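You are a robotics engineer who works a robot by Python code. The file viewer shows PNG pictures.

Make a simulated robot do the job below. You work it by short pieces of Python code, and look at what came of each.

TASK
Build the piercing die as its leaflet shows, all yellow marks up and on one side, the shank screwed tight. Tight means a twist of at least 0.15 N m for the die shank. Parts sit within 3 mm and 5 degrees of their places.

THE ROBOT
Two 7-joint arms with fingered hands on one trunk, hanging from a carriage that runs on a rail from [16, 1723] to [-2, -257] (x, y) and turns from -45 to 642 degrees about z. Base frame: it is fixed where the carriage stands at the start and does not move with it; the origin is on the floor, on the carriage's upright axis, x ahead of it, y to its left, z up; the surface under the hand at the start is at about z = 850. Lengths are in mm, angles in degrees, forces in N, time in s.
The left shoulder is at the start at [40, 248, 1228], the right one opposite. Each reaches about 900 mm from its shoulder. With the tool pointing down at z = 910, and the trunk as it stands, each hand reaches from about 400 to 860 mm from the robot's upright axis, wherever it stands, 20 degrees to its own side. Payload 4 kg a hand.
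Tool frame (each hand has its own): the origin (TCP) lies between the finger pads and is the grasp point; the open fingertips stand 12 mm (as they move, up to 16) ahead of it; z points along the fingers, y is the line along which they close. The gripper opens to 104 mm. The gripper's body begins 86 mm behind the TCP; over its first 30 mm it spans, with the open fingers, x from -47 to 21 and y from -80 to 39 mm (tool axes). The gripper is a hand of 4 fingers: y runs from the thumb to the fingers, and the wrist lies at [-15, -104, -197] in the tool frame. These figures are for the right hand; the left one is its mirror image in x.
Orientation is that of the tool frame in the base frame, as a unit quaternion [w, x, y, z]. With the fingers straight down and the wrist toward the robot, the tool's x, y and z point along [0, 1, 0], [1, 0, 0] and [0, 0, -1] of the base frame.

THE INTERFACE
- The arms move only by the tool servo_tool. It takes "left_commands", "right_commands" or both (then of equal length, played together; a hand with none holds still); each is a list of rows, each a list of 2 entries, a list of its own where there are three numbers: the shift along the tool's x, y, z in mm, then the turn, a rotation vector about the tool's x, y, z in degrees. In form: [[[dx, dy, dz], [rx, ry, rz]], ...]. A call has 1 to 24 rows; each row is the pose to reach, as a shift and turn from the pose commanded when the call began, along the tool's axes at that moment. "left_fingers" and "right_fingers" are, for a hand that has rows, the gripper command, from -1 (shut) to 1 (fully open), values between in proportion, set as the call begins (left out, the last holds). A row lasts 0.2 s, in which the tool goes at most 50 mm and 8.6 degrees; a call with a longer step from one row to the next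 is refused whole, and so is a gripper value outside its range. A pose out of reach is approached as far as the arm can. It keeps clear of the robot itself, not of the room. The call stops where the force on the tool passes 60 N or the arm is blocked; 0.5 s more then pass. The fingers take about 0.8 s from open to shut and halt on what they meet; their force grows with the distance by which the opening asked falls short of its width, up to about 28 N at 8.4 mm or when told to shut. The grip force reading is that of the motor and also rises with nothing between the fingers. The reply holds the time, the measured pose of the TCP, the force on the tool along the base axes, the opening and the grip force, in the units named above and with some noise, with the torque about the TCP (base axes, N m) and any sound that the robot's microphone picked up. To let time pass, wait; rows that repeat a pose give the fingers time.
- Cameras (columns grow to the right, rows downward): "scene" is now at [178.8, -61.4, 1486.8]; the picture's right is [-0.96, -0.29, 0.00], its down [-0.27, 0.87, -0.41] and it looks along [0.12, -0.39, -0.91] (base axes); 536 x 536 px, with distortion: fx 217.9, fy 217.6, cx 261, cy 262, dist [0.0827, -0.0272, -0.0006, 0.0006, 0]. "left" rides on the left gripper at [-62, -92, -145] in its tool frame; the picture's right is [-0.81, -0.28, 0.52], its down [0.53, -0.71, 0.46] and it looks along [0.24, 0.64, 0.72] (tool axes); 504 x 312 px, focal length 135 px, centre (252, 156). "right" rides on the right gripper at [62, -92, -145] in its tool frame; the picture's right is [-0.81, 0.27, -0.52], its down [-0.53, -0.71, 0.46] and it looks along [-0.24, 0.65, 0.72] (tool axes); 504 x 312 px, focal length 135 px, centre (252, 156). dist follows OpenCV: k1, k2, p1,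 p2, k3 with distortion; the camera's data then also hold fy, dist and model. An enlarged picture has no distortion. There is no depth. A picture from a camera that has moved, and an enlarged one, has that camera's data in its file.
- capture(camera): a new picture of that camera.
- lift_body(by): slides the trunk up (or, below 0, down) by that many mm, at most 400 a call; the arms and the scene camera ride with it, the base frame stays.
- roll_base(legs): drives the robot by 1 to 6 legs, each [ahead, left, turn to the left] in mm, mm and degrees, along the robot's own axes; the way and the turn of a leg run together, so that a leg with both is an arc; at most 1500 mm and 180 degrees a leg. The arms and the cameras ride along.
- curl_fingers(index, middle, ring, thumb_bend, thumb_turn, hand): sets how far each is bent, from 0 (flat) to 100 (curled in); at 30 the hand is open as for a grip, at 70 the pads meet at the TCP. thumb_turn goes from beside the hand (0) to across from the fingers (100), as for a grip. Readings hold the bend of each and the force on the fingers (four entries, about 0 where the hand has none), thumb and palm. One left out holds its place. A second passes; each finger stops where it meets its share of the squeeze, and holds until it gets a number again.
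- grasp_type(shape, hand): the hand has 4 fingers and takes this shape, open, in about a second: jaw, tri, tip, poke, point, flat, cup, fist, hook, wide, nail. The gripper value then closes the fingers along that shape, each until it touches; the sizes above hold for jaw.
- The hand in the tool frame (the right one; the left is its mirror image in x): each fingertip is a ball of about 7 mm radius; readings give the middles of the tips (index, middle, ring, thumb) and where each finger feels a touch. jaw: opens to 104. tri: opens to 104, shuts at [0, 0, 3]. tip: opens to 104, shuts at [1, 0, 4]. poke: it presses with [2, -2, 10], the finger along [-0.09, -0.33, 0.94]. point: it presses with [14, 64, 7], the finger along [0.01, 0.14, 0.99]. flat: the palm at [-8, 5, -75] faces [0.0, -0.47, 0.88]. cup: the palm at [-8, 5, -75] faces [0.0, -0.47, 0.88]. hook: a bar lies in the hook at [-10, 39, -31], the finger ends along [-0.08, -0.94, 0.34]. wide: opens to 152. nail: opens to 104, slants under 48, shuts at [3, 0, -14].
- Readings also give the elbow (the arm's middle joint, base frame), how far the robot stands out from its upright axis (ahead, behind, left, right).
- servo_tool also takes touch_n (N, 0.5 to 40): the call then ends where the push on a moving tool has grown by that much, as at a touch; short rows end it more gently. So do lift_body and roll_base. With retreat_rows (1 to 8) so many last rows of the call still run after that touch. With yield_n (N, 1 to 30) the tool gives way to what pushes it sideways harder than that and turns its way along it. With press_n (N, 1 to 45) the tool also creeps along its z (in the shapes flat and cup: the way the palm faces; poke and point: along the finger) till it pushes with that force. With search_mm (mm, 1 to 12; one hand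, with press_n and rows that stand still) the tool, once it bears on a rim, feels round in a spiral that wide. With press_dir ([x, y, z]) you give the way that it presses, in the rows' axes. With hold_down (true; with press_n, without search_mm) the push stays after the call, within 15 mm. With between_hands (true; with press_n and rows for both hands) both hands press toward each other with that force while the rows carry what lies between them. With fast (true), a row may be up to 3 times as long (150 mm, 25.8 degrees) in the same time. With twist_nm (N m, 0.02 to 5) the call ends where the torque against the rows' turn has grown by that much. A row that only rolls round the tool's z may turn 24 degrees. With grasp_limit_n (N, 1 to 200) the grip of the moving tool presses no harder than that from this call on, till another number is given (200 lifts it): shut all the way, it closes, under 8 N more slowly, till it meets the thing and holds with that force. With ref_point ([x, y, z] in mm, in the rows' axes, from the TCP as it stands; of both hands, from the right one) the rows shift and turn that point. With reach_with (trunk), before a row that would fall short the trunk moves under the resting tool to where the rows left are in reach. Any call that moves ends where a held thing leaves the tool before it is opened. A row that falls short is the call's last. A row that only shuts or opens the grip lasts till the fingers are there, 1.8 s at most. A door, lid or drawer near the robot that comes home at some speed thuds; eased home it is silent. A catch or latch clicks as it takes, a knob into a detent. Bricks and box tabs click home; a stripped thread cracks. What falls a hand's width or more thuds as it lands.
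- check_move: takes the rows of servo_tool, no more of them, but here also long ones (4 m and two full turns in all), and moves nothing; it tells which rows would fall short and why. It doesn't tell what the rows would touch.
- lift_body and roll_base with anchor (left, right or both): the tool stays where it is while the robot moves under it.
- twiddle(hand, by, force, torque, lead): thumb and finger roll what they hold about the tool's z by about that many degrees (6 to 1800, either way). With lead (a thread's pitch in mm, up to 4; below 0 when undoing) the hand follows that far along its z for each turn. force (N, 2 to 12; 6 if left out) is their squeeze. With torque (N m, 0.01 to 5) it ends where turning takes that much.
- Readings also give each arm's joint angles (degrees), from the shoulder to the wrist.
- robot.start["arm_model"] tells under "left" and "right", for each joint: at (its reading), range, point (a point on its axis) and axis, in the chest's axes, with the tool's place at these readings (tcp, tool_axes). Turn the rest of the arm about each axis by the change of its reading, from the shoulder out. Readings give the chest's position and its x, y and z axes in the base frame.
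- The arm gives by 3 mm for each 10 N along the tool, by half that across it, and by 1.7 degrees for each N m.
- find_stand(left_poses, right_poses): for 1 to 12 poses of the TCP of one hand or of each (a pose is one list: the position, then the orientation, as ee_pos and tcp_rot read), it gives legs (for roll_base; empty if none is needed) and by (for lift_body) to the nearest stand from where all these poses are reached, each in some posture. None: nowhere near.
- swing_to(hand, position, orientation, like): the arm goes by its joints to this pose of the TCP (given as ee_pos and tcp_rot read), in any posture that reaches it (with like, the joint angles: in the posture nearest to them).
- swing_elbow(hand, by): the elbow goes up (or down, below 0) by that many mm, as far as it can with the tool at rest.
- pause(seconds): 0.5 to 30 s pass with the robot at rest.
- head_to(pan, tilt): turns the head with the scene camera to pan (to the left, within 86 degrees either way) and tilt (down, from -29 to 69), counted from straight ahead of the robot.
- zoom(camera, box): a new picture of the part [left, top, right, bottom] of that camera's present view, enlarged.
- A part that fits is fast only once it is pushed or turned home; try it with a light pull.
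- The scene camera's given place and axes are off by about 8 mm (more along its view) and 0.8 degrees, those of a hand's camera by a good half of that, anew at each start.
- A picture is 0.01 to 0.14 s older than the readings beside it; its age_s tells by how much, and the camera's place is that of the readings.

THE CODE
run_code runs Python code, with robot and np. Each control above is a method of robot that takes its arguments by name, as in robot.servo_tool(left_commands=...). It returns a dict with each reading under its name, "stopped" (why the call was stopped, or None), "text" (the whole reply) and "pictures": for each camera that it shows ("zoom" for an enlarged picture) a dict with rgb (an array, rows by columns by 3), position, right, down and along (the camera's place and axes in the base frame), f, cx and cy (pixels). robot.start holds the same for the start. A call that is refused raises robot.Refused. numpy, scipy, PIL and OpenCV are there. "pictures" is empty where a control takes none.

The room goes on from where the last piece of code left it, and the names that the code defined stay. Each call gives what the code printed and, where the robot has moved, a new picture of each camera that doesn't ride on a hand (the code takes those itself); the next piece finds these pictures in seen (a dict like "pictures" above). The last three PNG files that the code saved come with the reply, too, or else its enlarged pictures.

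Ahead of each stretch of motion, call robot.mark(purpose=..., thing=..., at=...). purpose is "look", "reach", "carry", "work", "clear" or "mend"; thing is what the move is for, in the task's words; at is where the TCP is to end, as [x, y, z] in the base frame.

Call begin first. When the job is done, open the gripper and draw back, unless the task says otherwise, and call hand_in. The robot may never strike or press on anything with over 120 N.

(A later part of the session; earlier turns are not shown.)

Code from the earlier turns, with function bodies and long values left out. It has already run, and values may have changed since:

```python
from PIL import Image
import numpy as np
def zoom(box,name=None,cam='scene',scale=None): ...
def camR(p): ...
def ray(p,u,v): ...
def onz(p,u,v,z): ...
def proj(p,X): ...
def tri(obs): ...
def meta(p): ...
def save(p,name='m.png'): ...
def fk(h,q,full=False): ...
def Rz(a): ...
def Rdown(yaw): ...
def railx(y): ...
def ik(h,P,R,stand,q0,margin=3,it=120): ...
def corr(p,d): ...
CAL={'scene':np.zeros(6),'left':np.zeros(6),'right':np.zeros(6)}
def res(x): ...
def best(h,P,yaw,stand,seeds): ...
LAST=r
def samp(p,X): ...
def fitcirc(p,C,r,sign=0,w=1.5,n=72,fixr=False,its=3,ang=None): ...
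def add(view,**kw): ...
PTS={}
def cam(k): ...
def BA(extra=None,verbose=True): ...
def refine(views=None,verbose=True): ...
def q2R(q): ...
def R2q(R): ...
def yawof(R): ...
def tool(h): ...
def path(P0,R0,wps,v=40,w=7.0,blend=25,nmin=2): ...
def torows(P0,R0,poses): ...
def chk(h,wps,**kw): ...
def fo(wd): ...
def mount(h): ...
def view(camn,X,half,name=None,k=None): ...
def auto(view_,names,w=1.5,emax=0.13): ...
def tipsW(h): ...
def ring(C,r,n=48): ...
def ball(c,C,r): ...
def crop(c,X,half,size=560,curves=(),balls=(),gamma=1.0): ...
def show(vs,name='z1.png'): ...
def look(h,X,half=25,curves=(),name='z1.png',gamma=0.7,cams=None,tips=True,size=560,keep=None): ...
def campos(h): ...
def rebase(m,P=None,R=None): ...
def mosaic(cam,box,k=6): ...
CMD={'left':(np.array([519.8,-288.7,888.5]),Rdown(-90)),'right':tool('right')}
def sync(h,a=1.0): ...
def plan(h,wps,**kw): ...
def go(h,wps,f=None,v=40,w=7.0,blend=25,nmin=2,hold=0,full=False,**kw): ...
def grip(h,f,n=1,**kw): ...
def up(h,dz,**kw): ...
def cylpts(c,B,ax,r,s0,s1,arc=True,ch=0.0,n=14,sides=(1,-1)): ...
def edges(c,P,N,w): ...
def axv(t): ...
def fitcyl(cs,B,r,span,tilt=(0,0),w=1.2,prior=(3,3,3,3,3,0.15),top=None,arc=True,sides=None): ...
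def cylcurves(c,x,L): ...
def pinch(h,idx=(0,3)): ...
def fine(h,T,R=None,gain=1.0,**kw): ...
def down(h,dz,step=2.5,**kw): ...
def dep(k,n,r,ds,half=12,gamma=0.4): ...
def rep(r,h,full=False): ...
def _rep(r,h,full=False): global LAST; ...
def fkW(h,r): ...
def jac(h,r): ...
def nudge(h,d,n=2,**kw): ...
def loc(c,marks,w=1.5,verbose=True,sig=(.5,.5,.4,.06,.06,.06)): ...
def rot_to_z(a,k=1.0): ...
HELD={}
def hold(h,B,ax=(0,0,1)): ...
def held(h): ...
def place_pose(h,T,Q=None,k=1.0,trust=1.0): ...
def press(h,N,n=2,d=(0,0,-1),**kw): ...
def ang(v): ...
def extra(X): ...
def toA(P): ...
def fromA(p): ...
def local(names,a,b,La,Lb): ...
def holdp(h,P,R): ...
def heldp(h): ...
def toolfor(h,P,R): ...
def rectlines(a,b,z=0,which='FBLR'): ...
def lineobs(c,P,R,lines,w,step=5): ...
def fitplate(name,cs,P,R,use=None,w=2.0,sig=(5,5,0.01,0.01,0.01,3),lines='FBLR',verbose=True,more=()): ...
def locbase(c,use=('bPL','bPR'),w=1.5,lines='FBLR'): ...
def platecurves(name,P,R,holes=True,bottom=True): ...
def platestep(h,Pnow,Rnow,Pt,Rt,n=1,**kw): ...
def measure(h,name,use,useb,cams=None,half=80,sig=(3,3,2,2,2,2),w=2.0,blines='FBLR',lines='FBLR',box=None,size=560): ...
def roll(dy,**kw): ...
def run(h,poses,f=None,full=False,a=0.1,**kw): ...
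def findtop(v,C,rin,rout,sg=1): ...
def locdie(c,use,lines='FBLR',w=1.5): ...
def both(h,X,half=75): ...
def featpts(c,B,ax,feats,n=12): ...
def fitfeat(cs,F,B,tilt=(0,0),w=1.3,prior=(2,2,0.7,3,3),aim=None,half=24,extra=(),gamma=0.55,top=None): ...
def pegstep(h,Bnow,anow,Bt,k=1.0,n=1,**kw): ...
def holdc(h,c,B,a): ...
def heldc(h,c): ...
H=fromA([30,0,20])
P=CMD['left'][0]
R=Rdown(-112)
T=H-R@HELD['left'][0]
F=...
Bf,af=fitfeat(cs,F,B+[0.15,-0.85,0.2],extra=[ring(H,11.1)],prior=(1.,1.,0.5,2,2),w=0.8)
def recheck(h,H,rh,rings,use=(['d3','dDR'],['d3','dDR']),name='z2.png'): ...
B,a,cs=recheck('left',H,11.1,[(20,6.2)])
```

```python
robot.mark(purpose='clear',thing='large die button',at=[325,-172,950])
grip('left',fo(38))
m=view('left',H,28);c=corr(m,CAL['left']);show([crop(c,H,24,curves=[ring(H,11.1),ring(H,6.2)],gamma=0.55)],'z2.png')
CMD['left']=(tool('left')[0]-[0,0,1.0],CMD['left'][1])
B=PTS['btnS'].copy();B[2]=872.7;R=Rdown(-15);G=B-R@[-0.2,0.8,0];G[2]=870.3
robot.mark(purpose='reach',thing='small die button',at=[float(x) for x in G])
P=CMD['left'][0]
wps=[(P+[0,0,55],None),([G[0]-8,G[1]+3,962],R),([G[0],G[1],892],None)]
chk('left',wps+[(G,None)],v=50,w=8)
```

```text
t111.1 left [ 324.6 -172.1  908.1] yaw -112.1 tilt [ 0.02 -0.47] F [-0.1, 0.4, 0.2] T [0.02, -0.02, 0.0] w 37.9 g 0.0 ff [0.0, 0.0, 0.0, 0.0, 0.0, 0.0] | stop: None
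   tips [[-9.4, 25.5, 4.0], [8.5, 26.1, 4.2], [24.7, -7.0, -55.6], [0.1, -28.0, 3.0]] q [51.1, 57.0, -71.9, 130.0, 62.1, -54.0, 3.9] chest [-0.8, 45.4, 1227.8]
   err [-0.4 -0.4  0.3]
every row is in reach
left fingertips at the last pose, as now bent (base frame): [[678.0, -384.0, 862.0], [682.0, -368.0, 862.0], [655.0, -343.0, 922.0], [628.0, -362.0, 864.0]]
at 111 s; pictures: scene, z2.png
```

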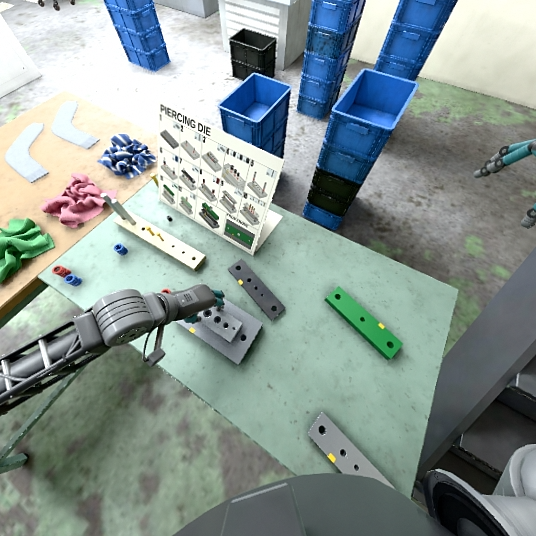

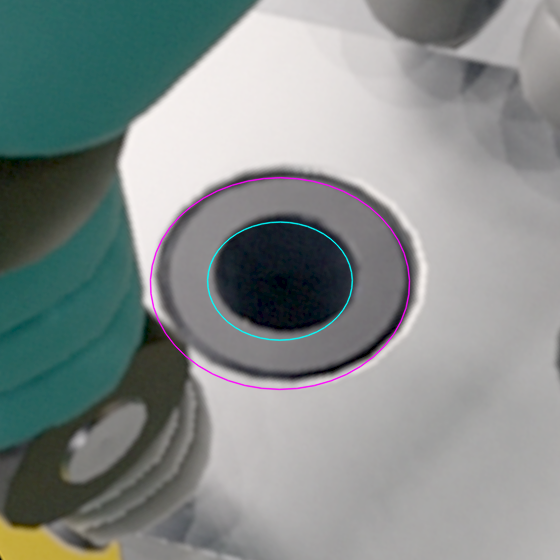

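```python
go('left',wps,f=fo(30),v=45,w=7.5,blend=22,full=True,a=0.3)
v=look('left',B,32,curves=[ring(B,6.85)],tips=(0,1,3),gamma=0.55,cams=['left']);o=findtop(v,B,3.3,6.85)
```

```text
t115.1 left [ 656.6 -368.5  887.4] yaw -15.0 tilt [-0.36 -0.28] F [-0.2, 0.5, 0.1] T [-0.01, 0.0, -0.01] w 31.2 g 0.1 ff [0.0, 0.1, 0.0, 0.0, 0.0, 0.0] | stop: None
   tips [[-8.2, 22.3, 3.8], [9.0, 22.4, 4.2], [24.7, -7.0, -55.6], [-0.1, -23.0, 3.2]] q [67.1, 13.6, -66.7, 48.0, 28.4, -71.0, 68.0] chest [-0.8, 45.4, 1228.4]
   (resync, err [ 2.32  2.63 -4.6 ] )
left in [-0.68  1.15  0.  ] r3.35 e0.05 out [-1.37  0.92  0.  ] r6.81 e0.05
at 115 s; pictures: scene, z1.png
```

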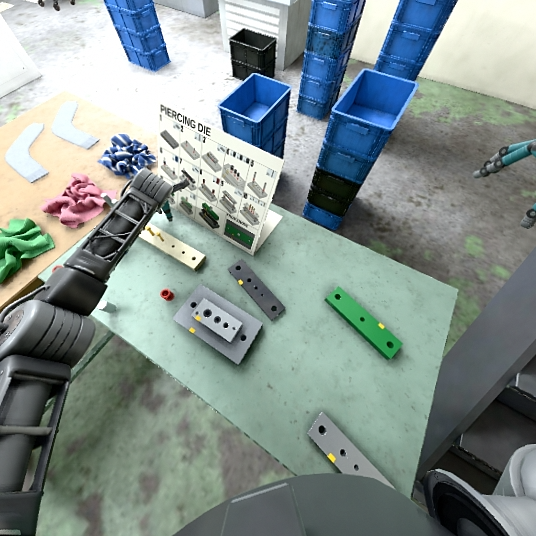

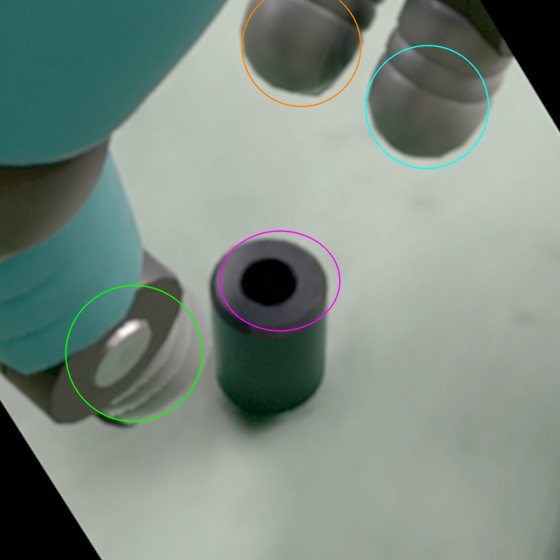

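```python
B=np.array([654.4,-370.6,872.7]);G=B-R@[-0.1,0.3,0];G[2]=870.3
Pc=CMD['left'][0];CMD['left']=(Pc+[-0.5,-0.6,1.0],CMD['left'][1])
go('left',[(G,R)],v=10,a=0.2,touch_n=4)
e=R.T@(tool('left')[0]-G);print(e)
if not LAST['stopped']:
  if abs(e[0])>1.4 or abs(e[1])>2.5 or abs(e[2])>1.4:
    nudge('left',(G-tool('left')[0])*0.8,n=1);e=R.T@(tool('left')[0]-G);print(e)
  grip('left',-1,grasp_limit_n=11)
v=look('left',B,25,curves=[ring(B,6.85)],tips=(0,1,3),gamma=0.55,cams=['left'])
```

```text
t116.3 left [ 654.1 -370.5  870.8] yaw -14.8 tilt [0.25 0.05] F [-0.1, 0.0, 0.4] T [0.03, 0.04, 0.01] w 31.2 g 0.0 ff [0.0, 0.0, 0.1, 0.0, 0.0, 0.0] | stop: None
   err [-0.04 -0.07  0.5 ]
[-0.08 -0.02 -0.5 ]
t118.3 left [ 654.2 -370.4  870.4] yaw -14.8 tilt [0.25 0.05] F [0.0, -0.3, -0.5] T [-0.01, 0.0, 0.03] w 7.9 g 8.8 ff [3.4, 3.5, 0.0, 0.0, 5.7, 0.0] | stop: None
   > left_touch: [[-5.1, 4.6, 3.2], [4.7, 3.4, 2.8], -, [-0.7, -5.8, 1.6]]
   tips [[-8.6, 8.1, 2.8], [8.4, 7.3, 4.0], [24.9, -7.4, -59.7], [-1.4, -11.3, 1.8]] q [66.0, 12.5, -67.2, 46.1, 27.1, -69.4, 68.7] chest [-0.8, 45.4, 1228.4]
   err [0.07 0.04 0.  ]
at 118 s; pictures: scene, z1.png
```

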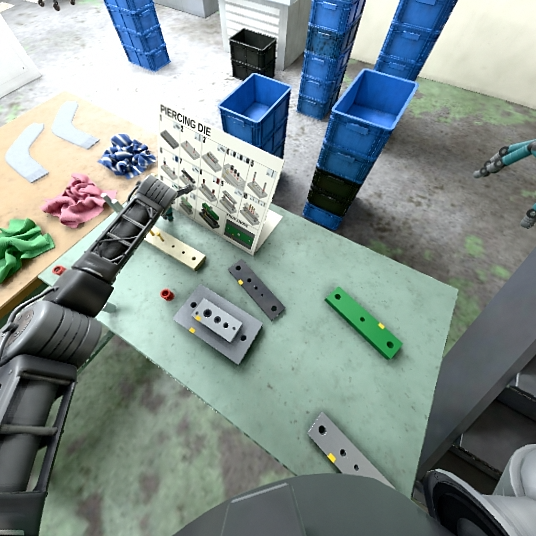

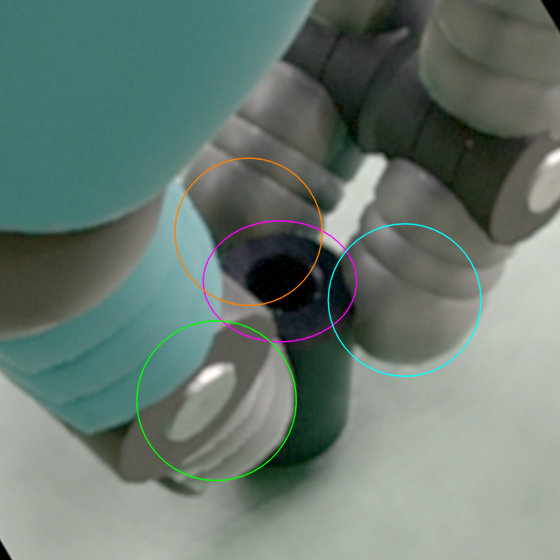

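```python
hold('left',[654.4,-370.7,852.7])
H=fromA([-31,0,20]);robot.mark(purpose='carry',thing='small die button',at=[268,-169,908])
P=CMD['left'][0];R=Rdown(-118);T=H-R@HELD['left'][0]
go('left',[(P+[-5,2,92],None),(T+[0,0,45],R),(T+[0,0,5.5],None)],v=42,w=7.5,blend=22,full=True,a=0.2)
cs=both('left',fromA([-10,0,20]));cs=[locdie(cs[0],['dDR']),locdie(cs[1],['dDR'])]
B,a=held('left');print(B-H)
show([crop(c,H+[0,0,12],26,curves=[ring(H,7.2),ring(B+[0,0,0.7],6.85),ring(B+[0,0,20],3.3)],gamma=0.55) for c in cs])
```

```text
t122.6 left [ 266.7 -169.4  918.2] yaw -117.7 tilt [0.11 0.45] F [-0.6, 0.5, -0.2] T [-0.01, -0.05, -0.02] w 7.9 g 11.5 ff [4.7, 5.5, 0.0, 0.1, 7.8, 0.1] | stop: None
   > left_touch: [[-4.8, 5.2, 1.8], [5.4, 4.6, 4.6], -, [-0.5, -6.5, 2.0]]
   tips [[-8.8, 8.2, 3.8], [9.8, 8.1, 3.0], [24.2, -4.5, -65.1], [-0.1, -10.8, 1.4]] q [51.0, 51.2, -73.1, 134.2, 58.8, -59.5, 7.2] chest [0.1, 45.2, 1230.0]
   err [-1.44 -0.53 -2.11]
die [ 299.04 -170.2   896.56] A [ 0.24 -0.98 19.45] yaw -0.19 tilt [ 0.01 -0.  ] used ['ldDR'] holeres 0.08 edges [51] med 0.07
die [ 299.24 -169.47  897.38] A [ 0.44 -0.24 20.27] yaw -0.28 tilt [0.01 0.  ] used ['sdDR'] holeres 0.04 edges [46] med 0.14
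[-1.41 -0.4   3.39]
at 123 s; pictures: scene, z1.png
```

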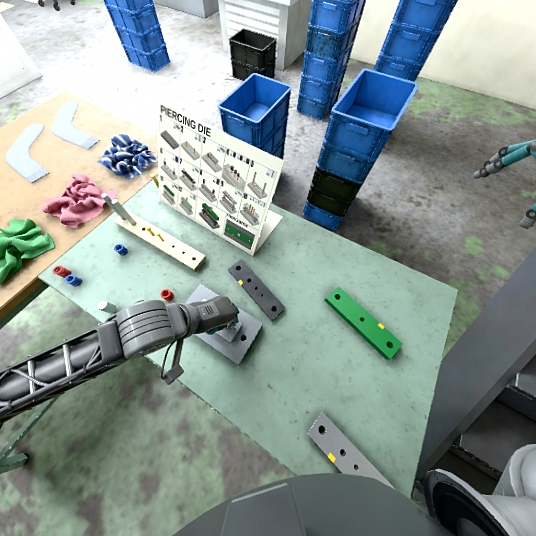

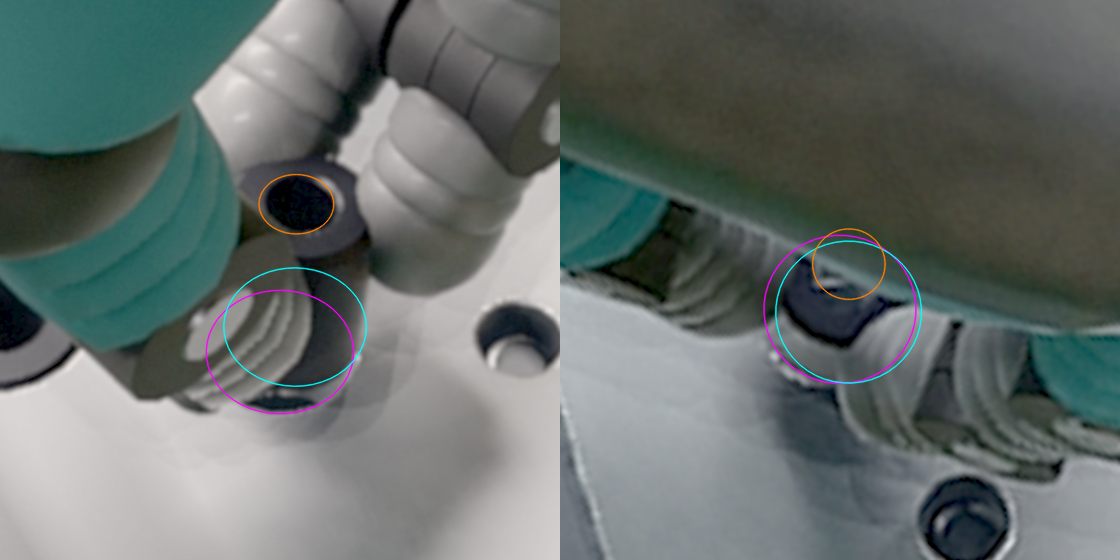

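```python
F=[[('arc',20,3.3,-60,270),('arc',0.8,6.85,-20,55),('side',1,6.85,2,14)],[('arc',0.8,6.85,-70,-10),('arc',19.4,6.7,-75,5)]]
Bf,af=fitfeat(cs,F,B+[0.3,0.4,0.0],tilt=(-2,0),extra=[ring(H,7.2)],prior=(1.,1.,0.5,2,2),w=0.7,half=18);print(Bf-H)
```

```text
fit bottom [ 266.91 -167.95  901.12] tilt [-2.64 -2.59] moved [0.21 0.96 0.62] n [29, 17] med 0.07
[-0.89  0.96  4.  ]
at 123 s; pictures: z1.png
```

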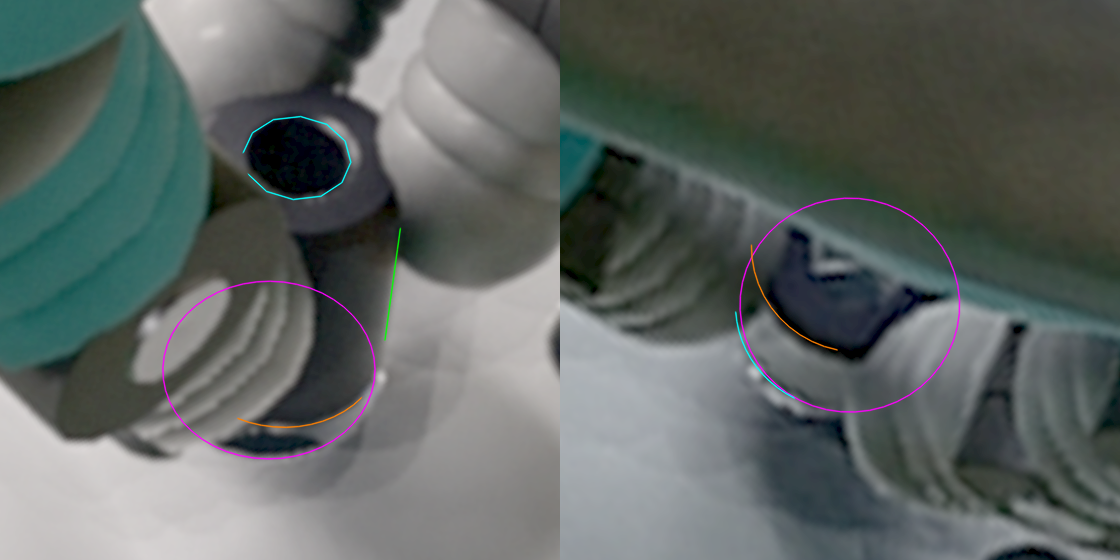

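```python
Bf=Bf+[0,-0.2,-0.2]
holdc('left',cs[0],Bf,af)
pegstep('left',Bf,af,H+[0,0,1.6],k=0.8)
B,a,cs=recheck('left',H,7.2,[(0.8,6.85),(20,3.3)],use=(['dDR'],['dDR']))
```

```text
t123.5 left [ 268.6 -170.4  917.7] yaw -117.7 tilt [-2.02 -1.98] F [0.1, -0.7, 0.1] T [-0.02, 0.02, 0.0] w 7.9 g 11.1 ff [4.7, 5.5, 0.1, 0.0, 7.8, 0.1] | stop: None
   err [-0.78 -1.29 -0.02]
die [ 299.02 -169.47  897.8 ] A [ 0.22 -0.25 20.69] yaw -0.33 tilt [-0.02 -0.01] used ['ldDR'] holeres 0.04 edges [48] med 0.07
die [ 298.88 -169.14  897.85] A [ 0.08  0.08 20.74] yaw -0.20 tilt [-0.01 -0.  ] used ['sdDR'] holeres 0.05 edges [47] med 0.17
offset [ 0.37 -1.79  2.07]
at 123 s; pictures: scene, z2.png
```

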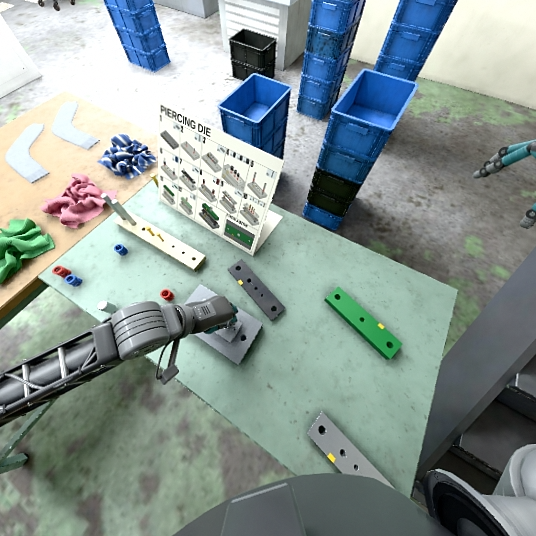

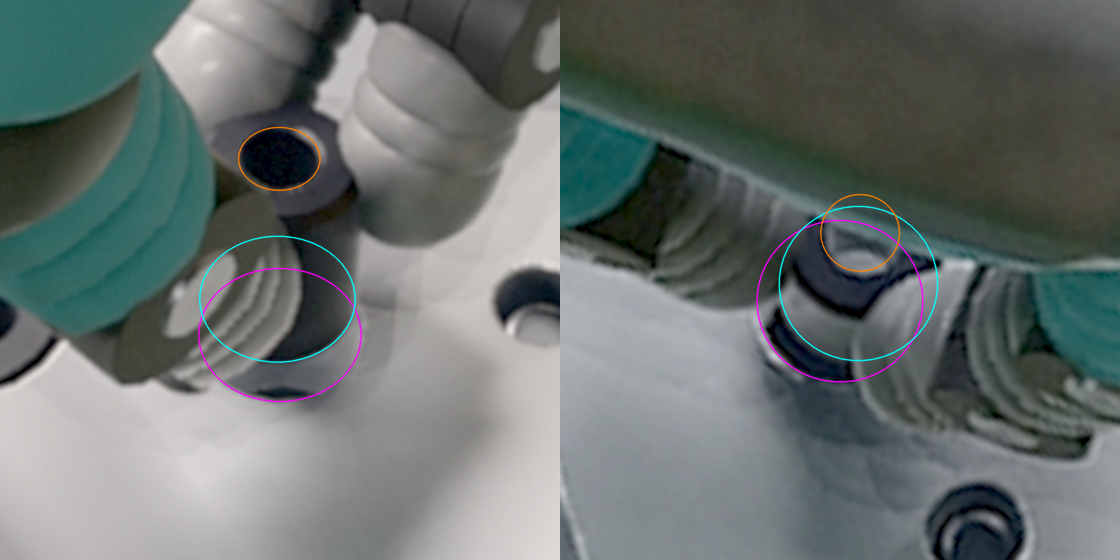

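```python
press('left',3.5,n=2,d=(-0.4,2.0,-0.9))
B,a,cs=recheck('left',H,7.2,[(0.8,6.85),(20,3.3)],use=(['dDR'],['dDR']))
```

```text
t124.4 left [ 267.8 -167.8  915.5] yaw -117.7 tilt [-2.02 -1.98] F [-1.0, -0.2, -0.9] T [-0.02, 0.02, -0.01] w 7.9 g 11.0 ff [4.7, 5.5, 0.0, 0.1, 7.7, 0.0] | stop: None
   > left_touch: [[-5.0, 4.9, 3.0], [5.3, 3.7, 3.8], -, [-0.1, -6.0, 2.1]]
   tips [[-8.8, 8.2, 3.8], [9.8, 8.1, 3.0], [24.2, -4.5, -65.1], [-0.1, -10.8, 1.4]] q [49.1, 53.6, -72.5, 134.3, 59.7, -54.7, 5.1] chest [0.1, 45.3, 1230.0]
   (resync, err [-1.58  1.31 -2.22] )
die [ 299.24 -169.4   896.77] A [ 0.44 -0.17 19.66] yaw -0.37 tilt [-0.01 -0.01] used ['ldDR'] holeres 0.07 edges [43] med 0.06
die [ 299.   -169.38  897.3 ] A [ 0.19 -0.16 20.19] yaw -0.22 tilt [0.01 0.  ] used ['sdDR'] holeres 0.04 edges [44] med 0.16
offset [-0.66  0.71  0.9 ]
at 124 s; pictures: scene, z2.png
```

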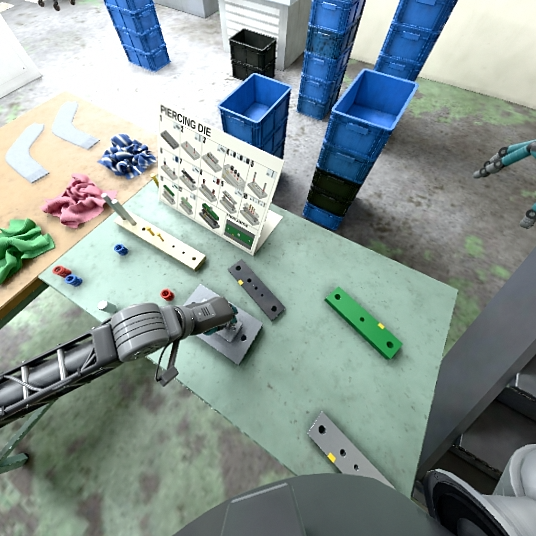

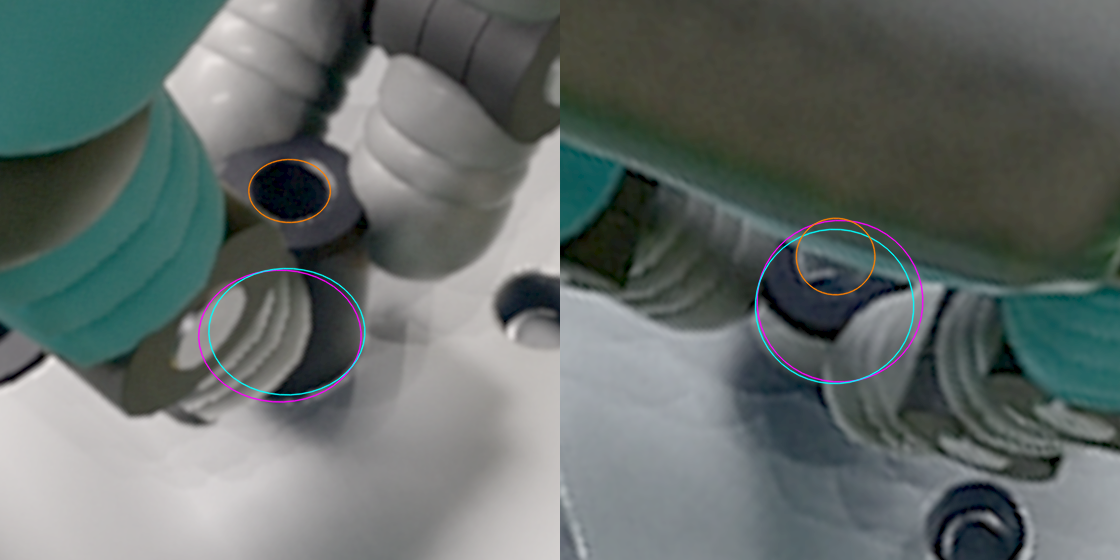

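```python
robot.mark(purpose='work',thing='small die button',at=[268.5,-168.5,908])
press('left',4,n=8,d=(0.17,-0.13,-1))
B,a,cs=recheck('left',H,7.2,[(20,3.3)],use=(['dDR'],['dDR']))
```

```text
t126.2 left [ 269.  -169.2  912.9] yaw -117.7 tilt [-2.02 -1.98] F [0.3, -0.6, 4.1] T [0.02, 0.01, 0.01] w 8.0 g 11.1 ff [5.0, 5.7, 0.1, 0.0, 8.7, 0.0] | stop: None
   > left_touch: [[-5.1, 4.7, 3.5], [5.1, 4.4, 3.1], -, [0.1, -6.1, 2.1]]
   tips [[-8.8, 8.2, 3.8], [9.0, 6.7, 3.4], [24.2, -4.5, -65.1], [-0.1, -10.8, 1.4]] q [48.9, 53.6, -72.6, 134.0, 59.5, -54.4, 4.8] chest [0.2, 45.2, 1230.0]
   (resync, err [ 1.2 -1.4 -2.6] )
die [ 299.45 -170.09  896.6 ] A [ 0.66 -0.86 19.48] yaw -0.37 tilt [-0.01 -0.02] used ['ldDR'] holeres 0.07 edges [46] med 0.04
die [ 298.79 -169.28  897.23] A [-0.01 -0.06 20.12] yaw -0.11 tilt [0.02 0.  ] used ['sdDR'] holeres 0.04 edges [45] med 0.20
offset [ 0.33  0.01 -1.53]
at 126 s; pictures: scene, z2.png
```

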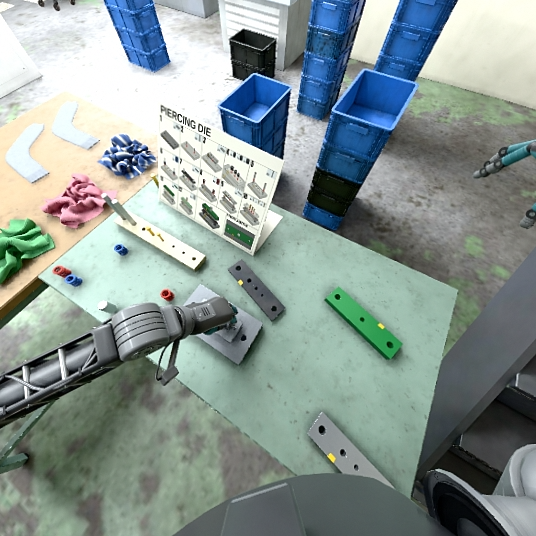

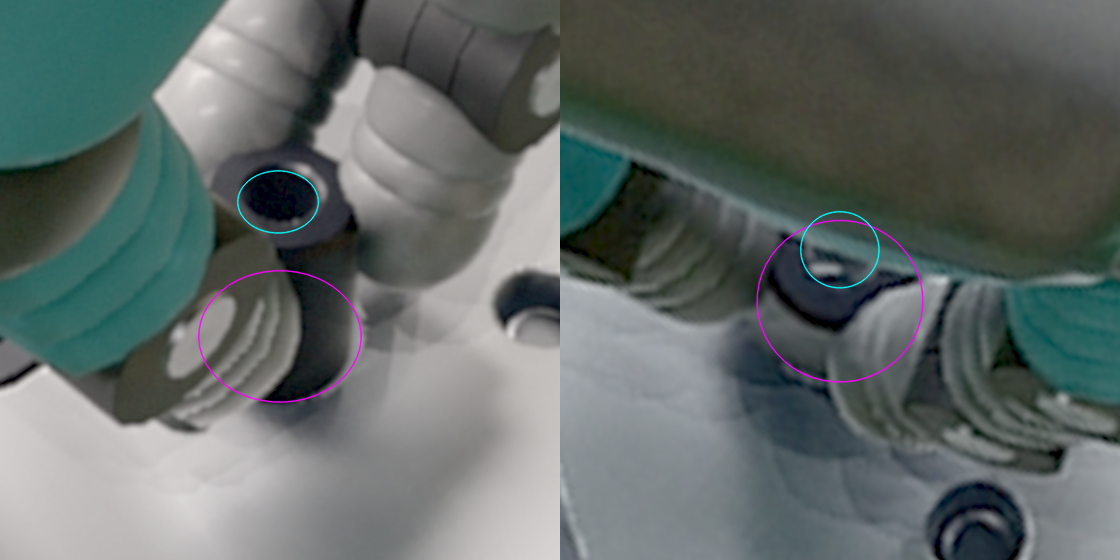

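```python
vs=[crop(c,H+[0,0,2],13,curves=[ring(H,7.2)],gamma=0.45) for c in cs]
Image.fromarray(np.vstack([np.hstack([v['rgb'] for v in vs]),np.hstack([v['draw'] for v in vs])])).save('z1.png')
F=[[('arc',20,3.3,-60,270),('arc',0.8,6.85,0,55),('side',1,6.85,2,14)],[('arc',19.4,6.7,-75,5)]]
```

```text
at 126 s; pictures: z1.png
```

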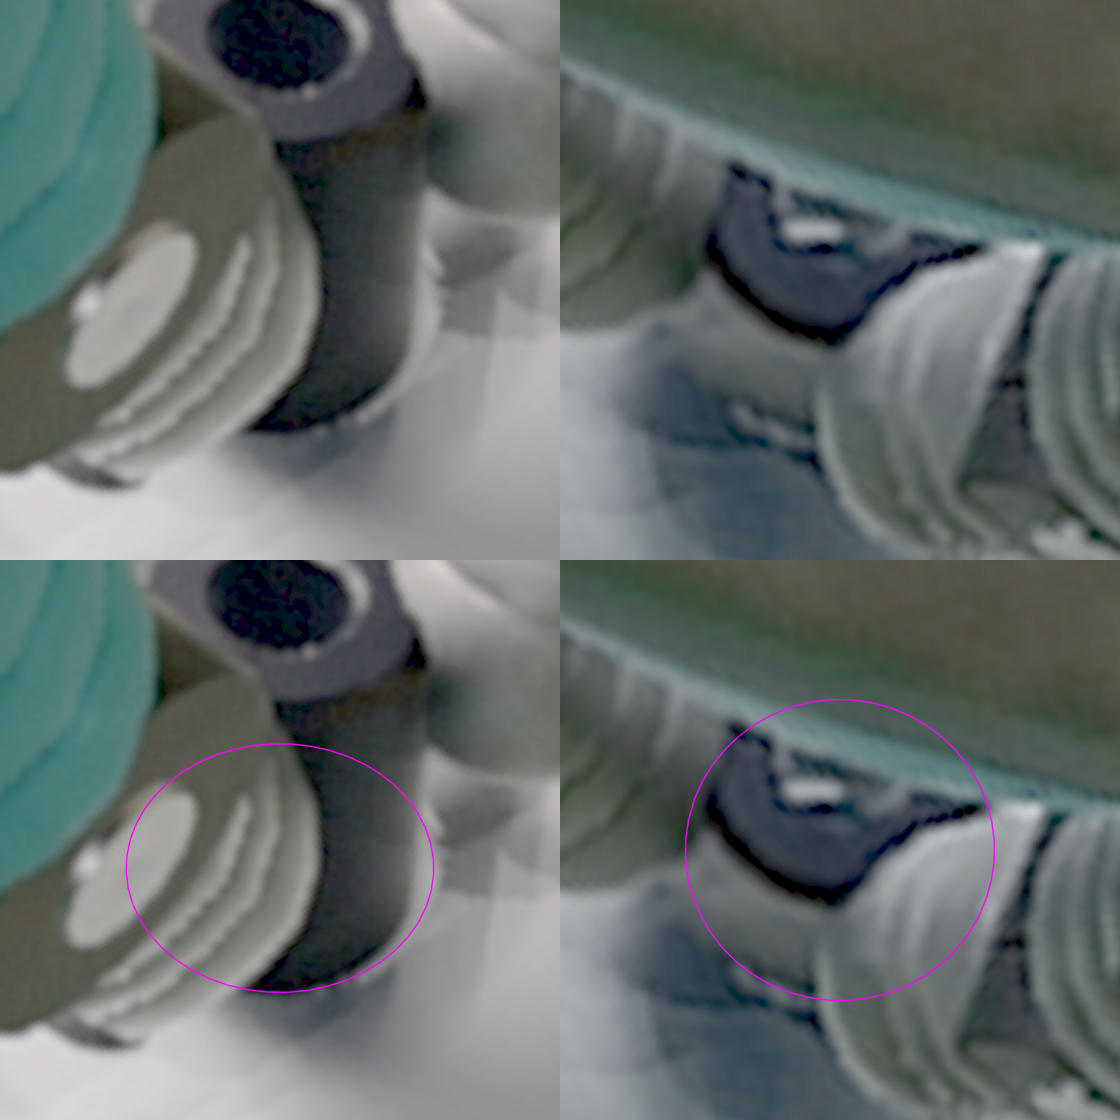

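```python
P,R=CMD['left'];d=np.array([-0.9,-0.5,0])
run('left',[(P+d,R)]*9,press_n=4,press_dir=[float(v) for v in R.T@[0,0,-1.]],full=True)
B,a,cs=recheck('left',H,7.2,[(20,3.3)],use=(['dDR'],['dDR']))
```

```text
t128.2 left [ 268.3 -168.6  907.6] yaw -117.7 tilt [-2.02 -1.98] F [2.0, -1.1, 5.0] T [0.08, 0.01, -0.02] w 8.0 g 10.8 ff [4.7, 6.9, 0.1, 0.0, 12.8, 0.0] | stop: None
   > left_touch: [[-4.8, 5.0, 3.3], [6.3, 4.2, 5.2], -, [-0.9, -8.4, 5.4]]
   tips [[-8.8, 8.2, 3.8], [8.4, 7.9, 3.3], [24.2, -4.5, -65.1], [-0.1, -10.8, 1.4]] q [48.2, 53.3, -73.0, 133.6, 58.5, -53.9, 4.7] chest [0.4, 45.1, 1230.1]
   (resync, err [ 0.2  1.1 -5.3] )
die [ 299.39 -169.44  897.29] A [ 0.59 -0.21 20.18] yaw -0.33 tilt [-0.02 -0.  ] used ['ldDR'] holeres 0.07 edges [42] med 0.06
die [ 298.91 -169.41  897.2 ] A [ 0.11 -0.19 20.09] yaw -0.26 tilt [0.01 0.01] used ['sdDR'] holeres 0.10 edges [47] med 0.16
offset [-0.31 -0.03 -7.52]
at 128 s; pictures: scene, z2.png
```

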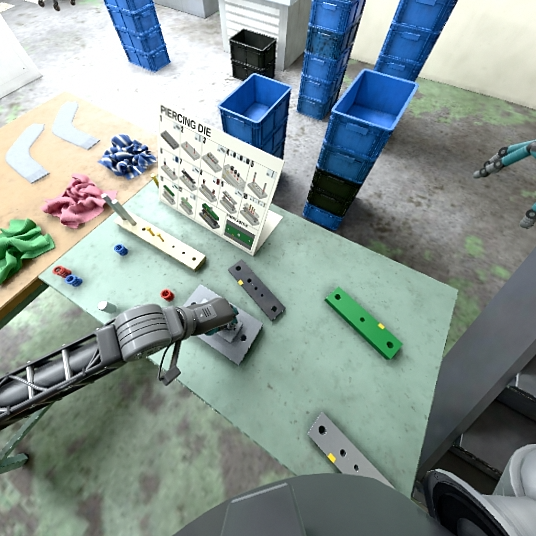

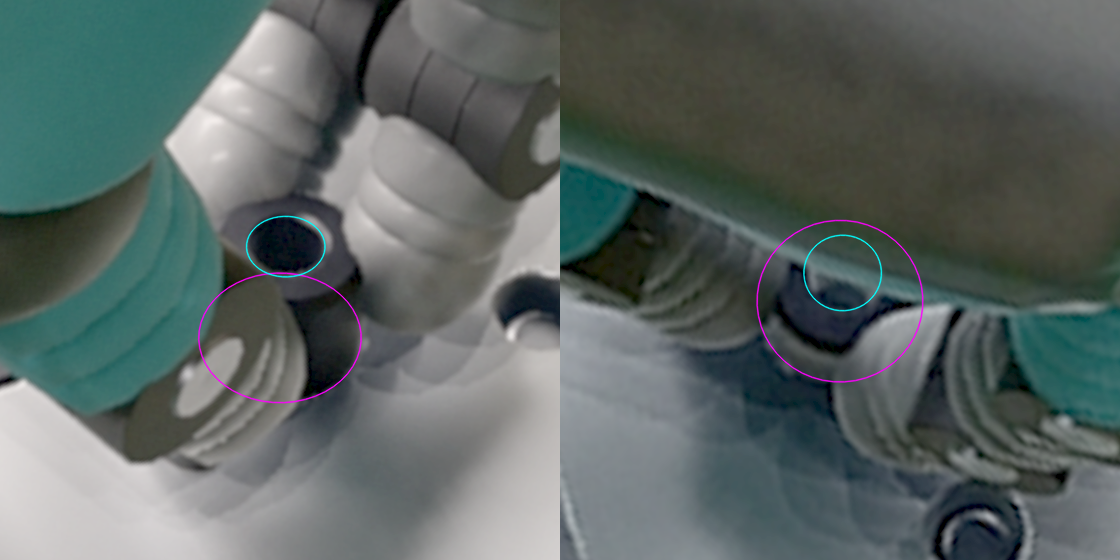

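```python
robot.mark(purpose='clear',thing='small die button',at=[268,-169,950])
grip('left',fo(32))
m=view('left',H,28);c=corr(m,CAL['left']);show([crop(c,H,24,curves=[ring(H,7.2),ring(H,3.3)],gamma=0.55)],'z2.png')
CMD['left']=(tool('left')[0]-[0,0,2.0],CMD['left'][1])
P=CMD['left'][0]
B=PTS['pil1'].copy();R=Rdown(-55);G=B-R@[-0.1,0.5,0];G[2]=978
HR=fromA([-85,0,0]);HL=fromA([85,0,0])
def chkposes(h,L):
    r=robot.check_move(**{h+'_commands':torows(*CMD[h],[(np.array(p,float),Rdown(y) if np.isscalar(y) else y) for p,y in L])});print(r['text'])
chkposes('left',[(P+[0,0,60],-118),([500,-220,1020],-80),(G+[0,0,40],-55),(G,-55),(G+[0,0,42],-55),([735,-235,1025],-60),([500,-200,1035],-100),(HR+[0,0,158],-135),(HR+[0,0,125],-135),(HR+[0,0,105],-135),(HR+[0,0,150],-135),(HL+[0,0,150],-112),(HL+[0,0,105],-112)])
```

```text
t130.2 left [ 268.7 -170.1  907.1] yaw -117.6 tilt [-2.1  -1.84] F [0.8, 0.2, 2.9] T [0.08, -0.05, -0.01] w 38.4 g 0.1 ff [0.0, 0.0, 0.1, 0.1, 2.7, 0.1] | stop: None
   > left_touch: [-, -, -, [5.1, -34.3, 10.7]]
   tips [[-9.4, 23.4, 4.3], [8.3, 23.2, 4.0], [24.7, -7.1, -56.0], [0.3, -30.7, 2.6]] q [48.4, 53.2, -73.0, 133.5, 58.7, -54.1, 4.7] chest [0.2, 45.2, 1230.0]
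   err [ 0.4 -1.5 -0.5]
every row is in reach
left fingertips at the last pose, as now bent (base frame): [[366.0, -187.0, 978.0], [382.0, -194.0, 978.0], [409.0, -172.0, 1038.0], [394.0, -140.0, 979.0]]
at 130 s; pictures: scene, z2.png
```

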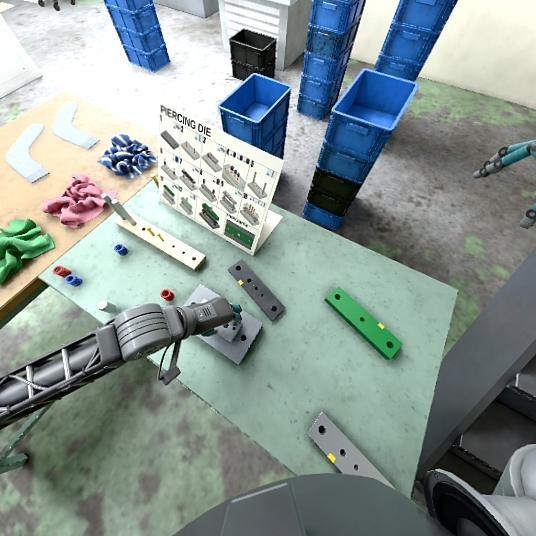

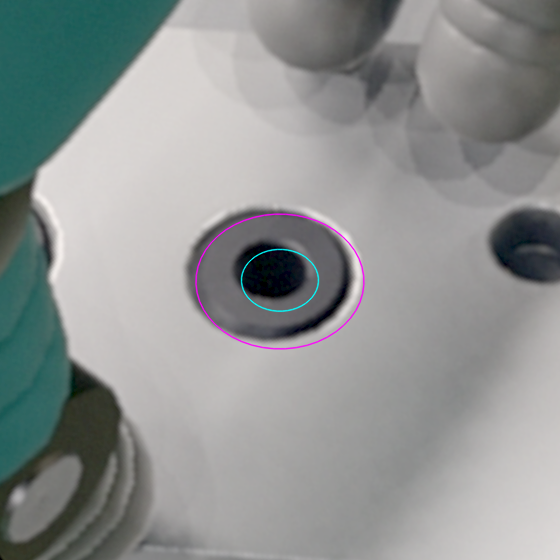

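```python
robot.mark(purpose='reach',thing='first guide pillar',at=[float(x) for x in G])
go('left',[(P+[0,0,50],None),([560,-230,1030],Rdown(-85)),(G+[0,0,52],R),(G+[0,0,24],None)],f=fo(34),v=45,w=7.5,blend=25,full=True,a=0.5)
v=look('left',B,36,curves=[ring(B,6.2),ring(PTS['pil2'],6.2)],tips=(0,1,3),gamma=0.8)
for q in v:
    for n in ('pil1','pil2'):
        a=fitcirc(q['src'],PTS[n],6.2,-1,w=1.8);print(n,a[0]-PTS[n],a[1:])
```

```text
t133.9 left [ 768.8 -288.3 1001.4] yaw -55.0 tilt [-0.25  0.4 ] F [-0.6, -0.2, 0.1] T [-0.01, 0.01, -0.03] w 33.1 g 0.0 ff [0.0, 0.0, 0.0, 0.1, 0.1, 0.0] | stop: None
   tips [[-8.7, 24.0, 3.9], [8.6, 23.4, 3.6], [24.7, -7.1, -56.0], [-0.3, -25.5, 2.5]] q [75.1, 31.1, -60.6, 47.1, 64.4, -60.0, 2.5] chest [1.0, 45.4, 1231.4]
   err [-1.25  0.35 -0.6 ]
pil1 [ 0.48 -0.06  0.  ] (np.float64(6.770547237697492), 0.057723506505521716)
pil2 [0.43 0.23 0.  ] (np.float64(6.699877440022732), 0.0511136061810733)
pil1 [ 0.68 -0.09  0.  ] (np.float64(6.79358673215522), 0.10988833776194706)
pil2 [0.35 0.25 0.  ] (np.float64(6.8680789832846445), 0.12364426432104025)
at 134 s; pictures: scene, z1.png
```

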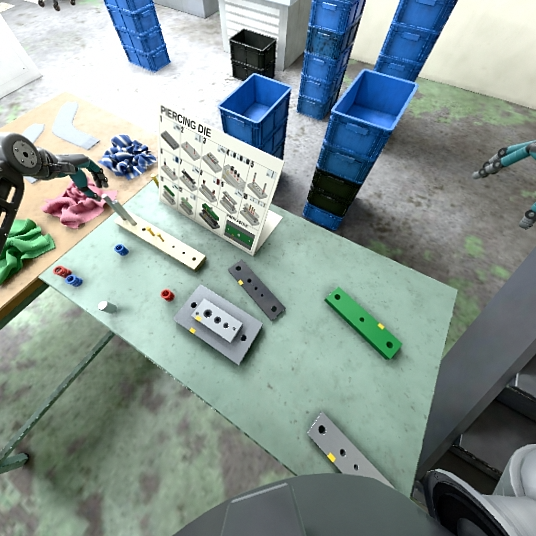

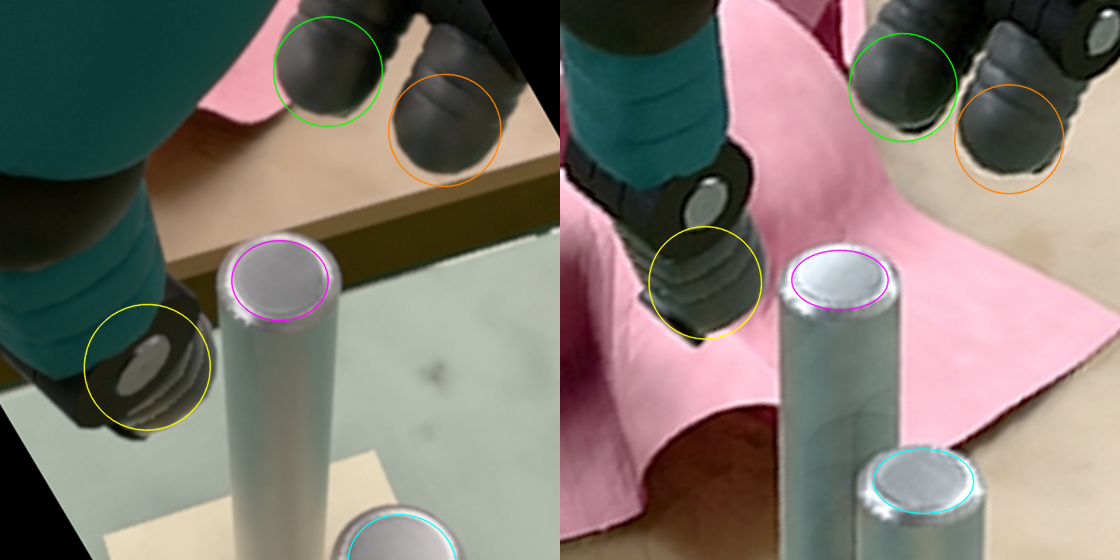

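```python
B=PTS['pil1']+[0.4,0,0];G=B-R@[-0.1,0.5,0];G[2]=976
def approach(h,G,R,tol=(1.5,2.5,2),v=12,**kw):
    go(h,[(G,R)],v=v,a=0.2,touch_n=4,**kw)
    e=R.T@(tool(h)[0]-G);print('e',e)
    if LAST['stopped']: return False
    if (np.abs(e)>tol).any():
        nudge(h,(G-tool(h)[0])*0.8,n=1);e=R.T@(tool(h)[0]-G);print('e',e)
    return not LAST['stopped']
if approach('left',G,R):
    grip('left',-1,grasp_limit_n=20)
    v=look('left',B-[0,0,10],30,curves=[ring(B,6.2)],tips=(0,1,3),gamma=0.8)
```

```text
t135.5 left [ 768.3 -288.7  976.8] yaw -55.1 tilt [ 0.14 -0.07] F [0.4, -0.3, -0.5] T [-0.01, 0.01, -0.01] w 33.1 g 0.1 ff [0.0, 0.0, 0.0, 0.0, 0.0, 0.1] | stop: None
   err [-2.15 -0.05  0.8 ]
e [-1.79 -1.19 -0.8 ]
t136.1 left [ 771.4 -288.5  976.5] yaw -55.1 tilt [0.11 0.03] F [0.5, 1.0, 0.0] T [-0.02, -0.01, -0.02] w 33.1 g 0.1 ff [0.0, 0.1, 0.0, 0.1, 0.0, 0.0] | stop: None
   err [-0.33  0.12  0.98]
e [ 0.87  0.43 -0.5 ]
t138.1 left [ 771.3 -288.6  976.4] yaw -55.1 tilt [ 0.14 -0.07] F [0.0, 0.0, 0.6] T [-0.02, -0.05, 0.05] w 5.8 g 13.9 ff [8.1, 8.3, 0.1, 0.0, 12.6, 0.1] | stop: None
   > left_touch: [[-6.6, 8.9, 3.6], [6.8, 6.2, 5.9], -, [0.2, -6.2, 3.3]]
   tips [[-9.3, 11.8, 4.3], [10.1, 8.5, 4.2], [25.4, -6.4, -62.0], [-0.2, -11.1, 2.8]] q [72.9, 30.8, -60.2, 46.4, 63.9, -57.1, 1.9] chest [0.9, 45.5, 1231.4]
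   err [-0.43  0.02  0.88]
at 138 s; pictures: scene, z1.png
```

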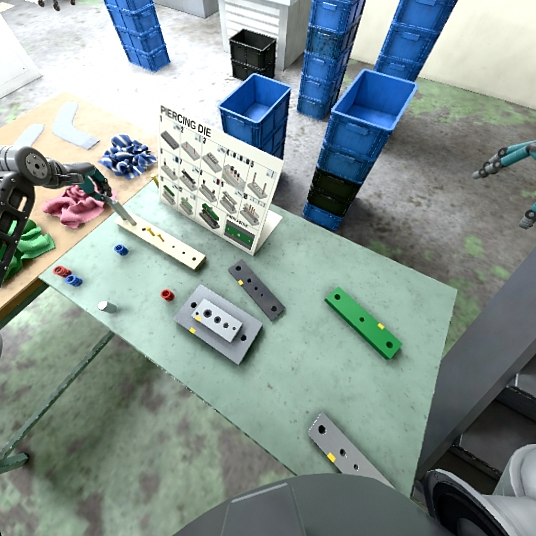

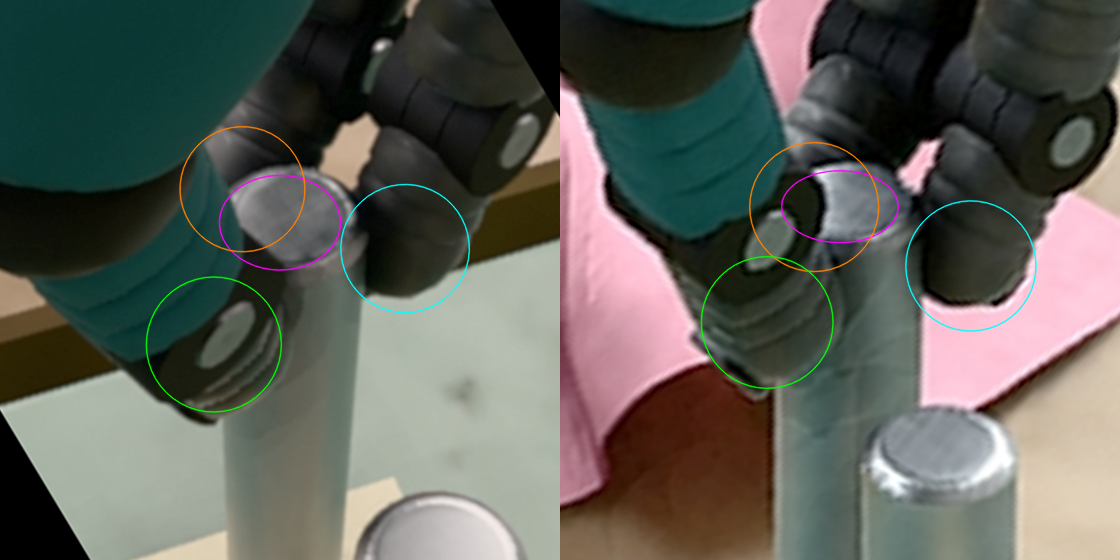

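```python
hold('left',[771,-289.3,853])
robot.mark(purpose='carry',thing='first guide pillar',at=[214,-168,981])
up('left',34,v=12,full=True)
B,a=held('left')
v=look('left',B+[0,0,55],75,curves=[ring(B+[0,0,1.5],7.9)],tips=False,gamma=0.8)
```

```text
t139.6 left [ 770.3 -288.1 1010.3] yaw -55.1 tilt [0.11 0.03] F [0.3, 0.4, -1.9] T [0.0, 0.0, 0.06] w 6.1 g 20.2 ff [15.4, 11.8, 0.0, 0.0, 15.8, 0.1] | stop: None
   > left_touch: [[-7.5, 11.4, 4.3], [6.0, 3.7, 1.1], -, [-1.0, -3.7, 2.2]]
   tips [[-9.4, 12.5, 4.1], [10.2, 3.3, 0.8], [24.7, -3.8, -65.4], [-0.6, -8.1, 2.2]] q [75.4, 31.2, -59.4, 47.6, 63.7, -60.7, 2.4] chest [0.8, 45.6, 1231.4]
   err [-1.43  0.52  0.78]
at 140 s; pictures: scene, z1.png
```

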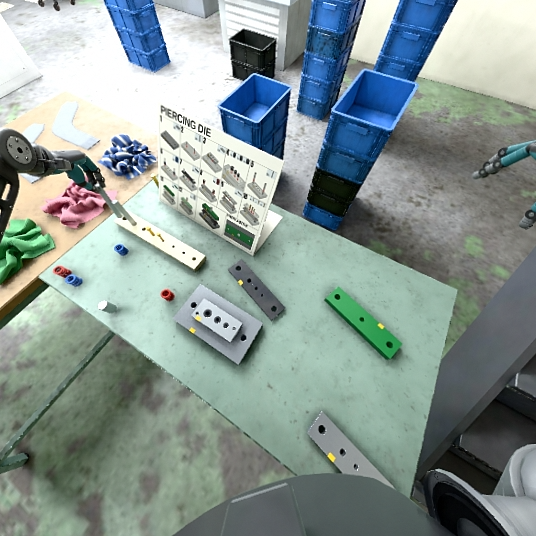

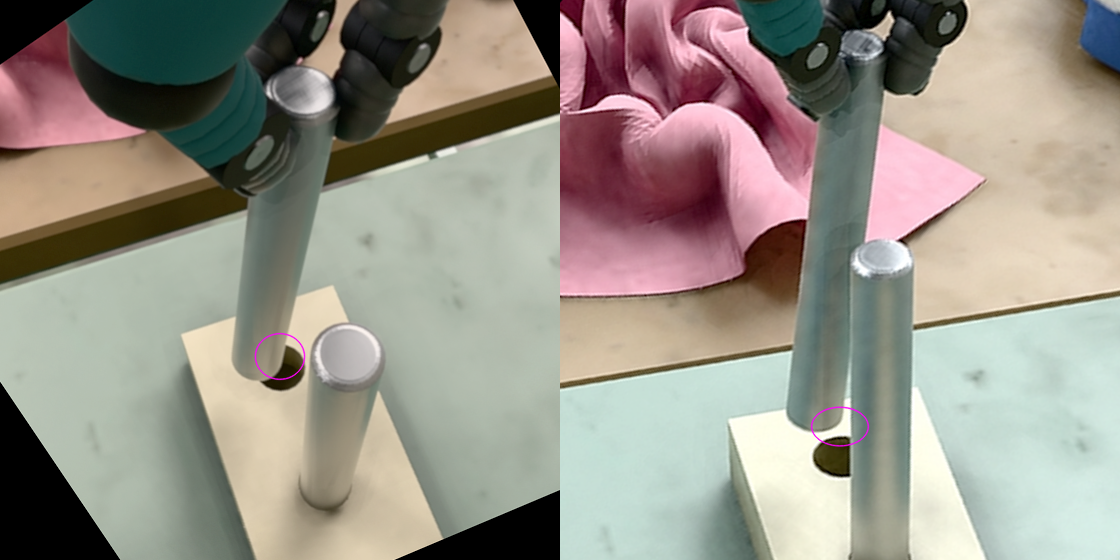

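```python
cs=[q['src'] for q in v]
F=[[('side',-1,7.9,5,60),('side',1,7.9,30,100),('arc',130,6.3,-180,180)],[('side',-1,7.9,5,90),('side',1,7.9,5,30),('side',1,7.9,70,100),('arc',1.5,7.9,-50,50)]]
Xb,_=tri([(v[0],257,357),(v[1],813-560,414)]);Xt,_=tri([(v[0],301,88),(v[1],862-560,43)]);print(Xb,Xt,np.linalg.norm(Xt-Xb))
a=np.array([0,-0.08,1]);Bf,af=fitfeat(cs,F,np.array([773,-282,887.5]),tilt=(-1,-5),prior=(3,3,1,3,3),w=2,half=75,aim=B+[0,0,55],gamma=0.8,top=pinch('left',(0,1,3))+[0,-3,0])
hold('left',Bf,af);print(HELD['left'])
```

```text
[ 769.53 -280.74  895.28] [ 770.43 -293.75 1018.64] 124.04551297685917
fit bottom [ 772.3  -281.3   888.09] tilt [-0.99 -5.27] moved [-0.7   0.7   0.59] n [34, 40] med 0.06
(array([  5.3 ,  -4.5 , 122.21]), array([-0.06,  0.07, -1.  ]))
at 140 s; pictures: z1.png
```

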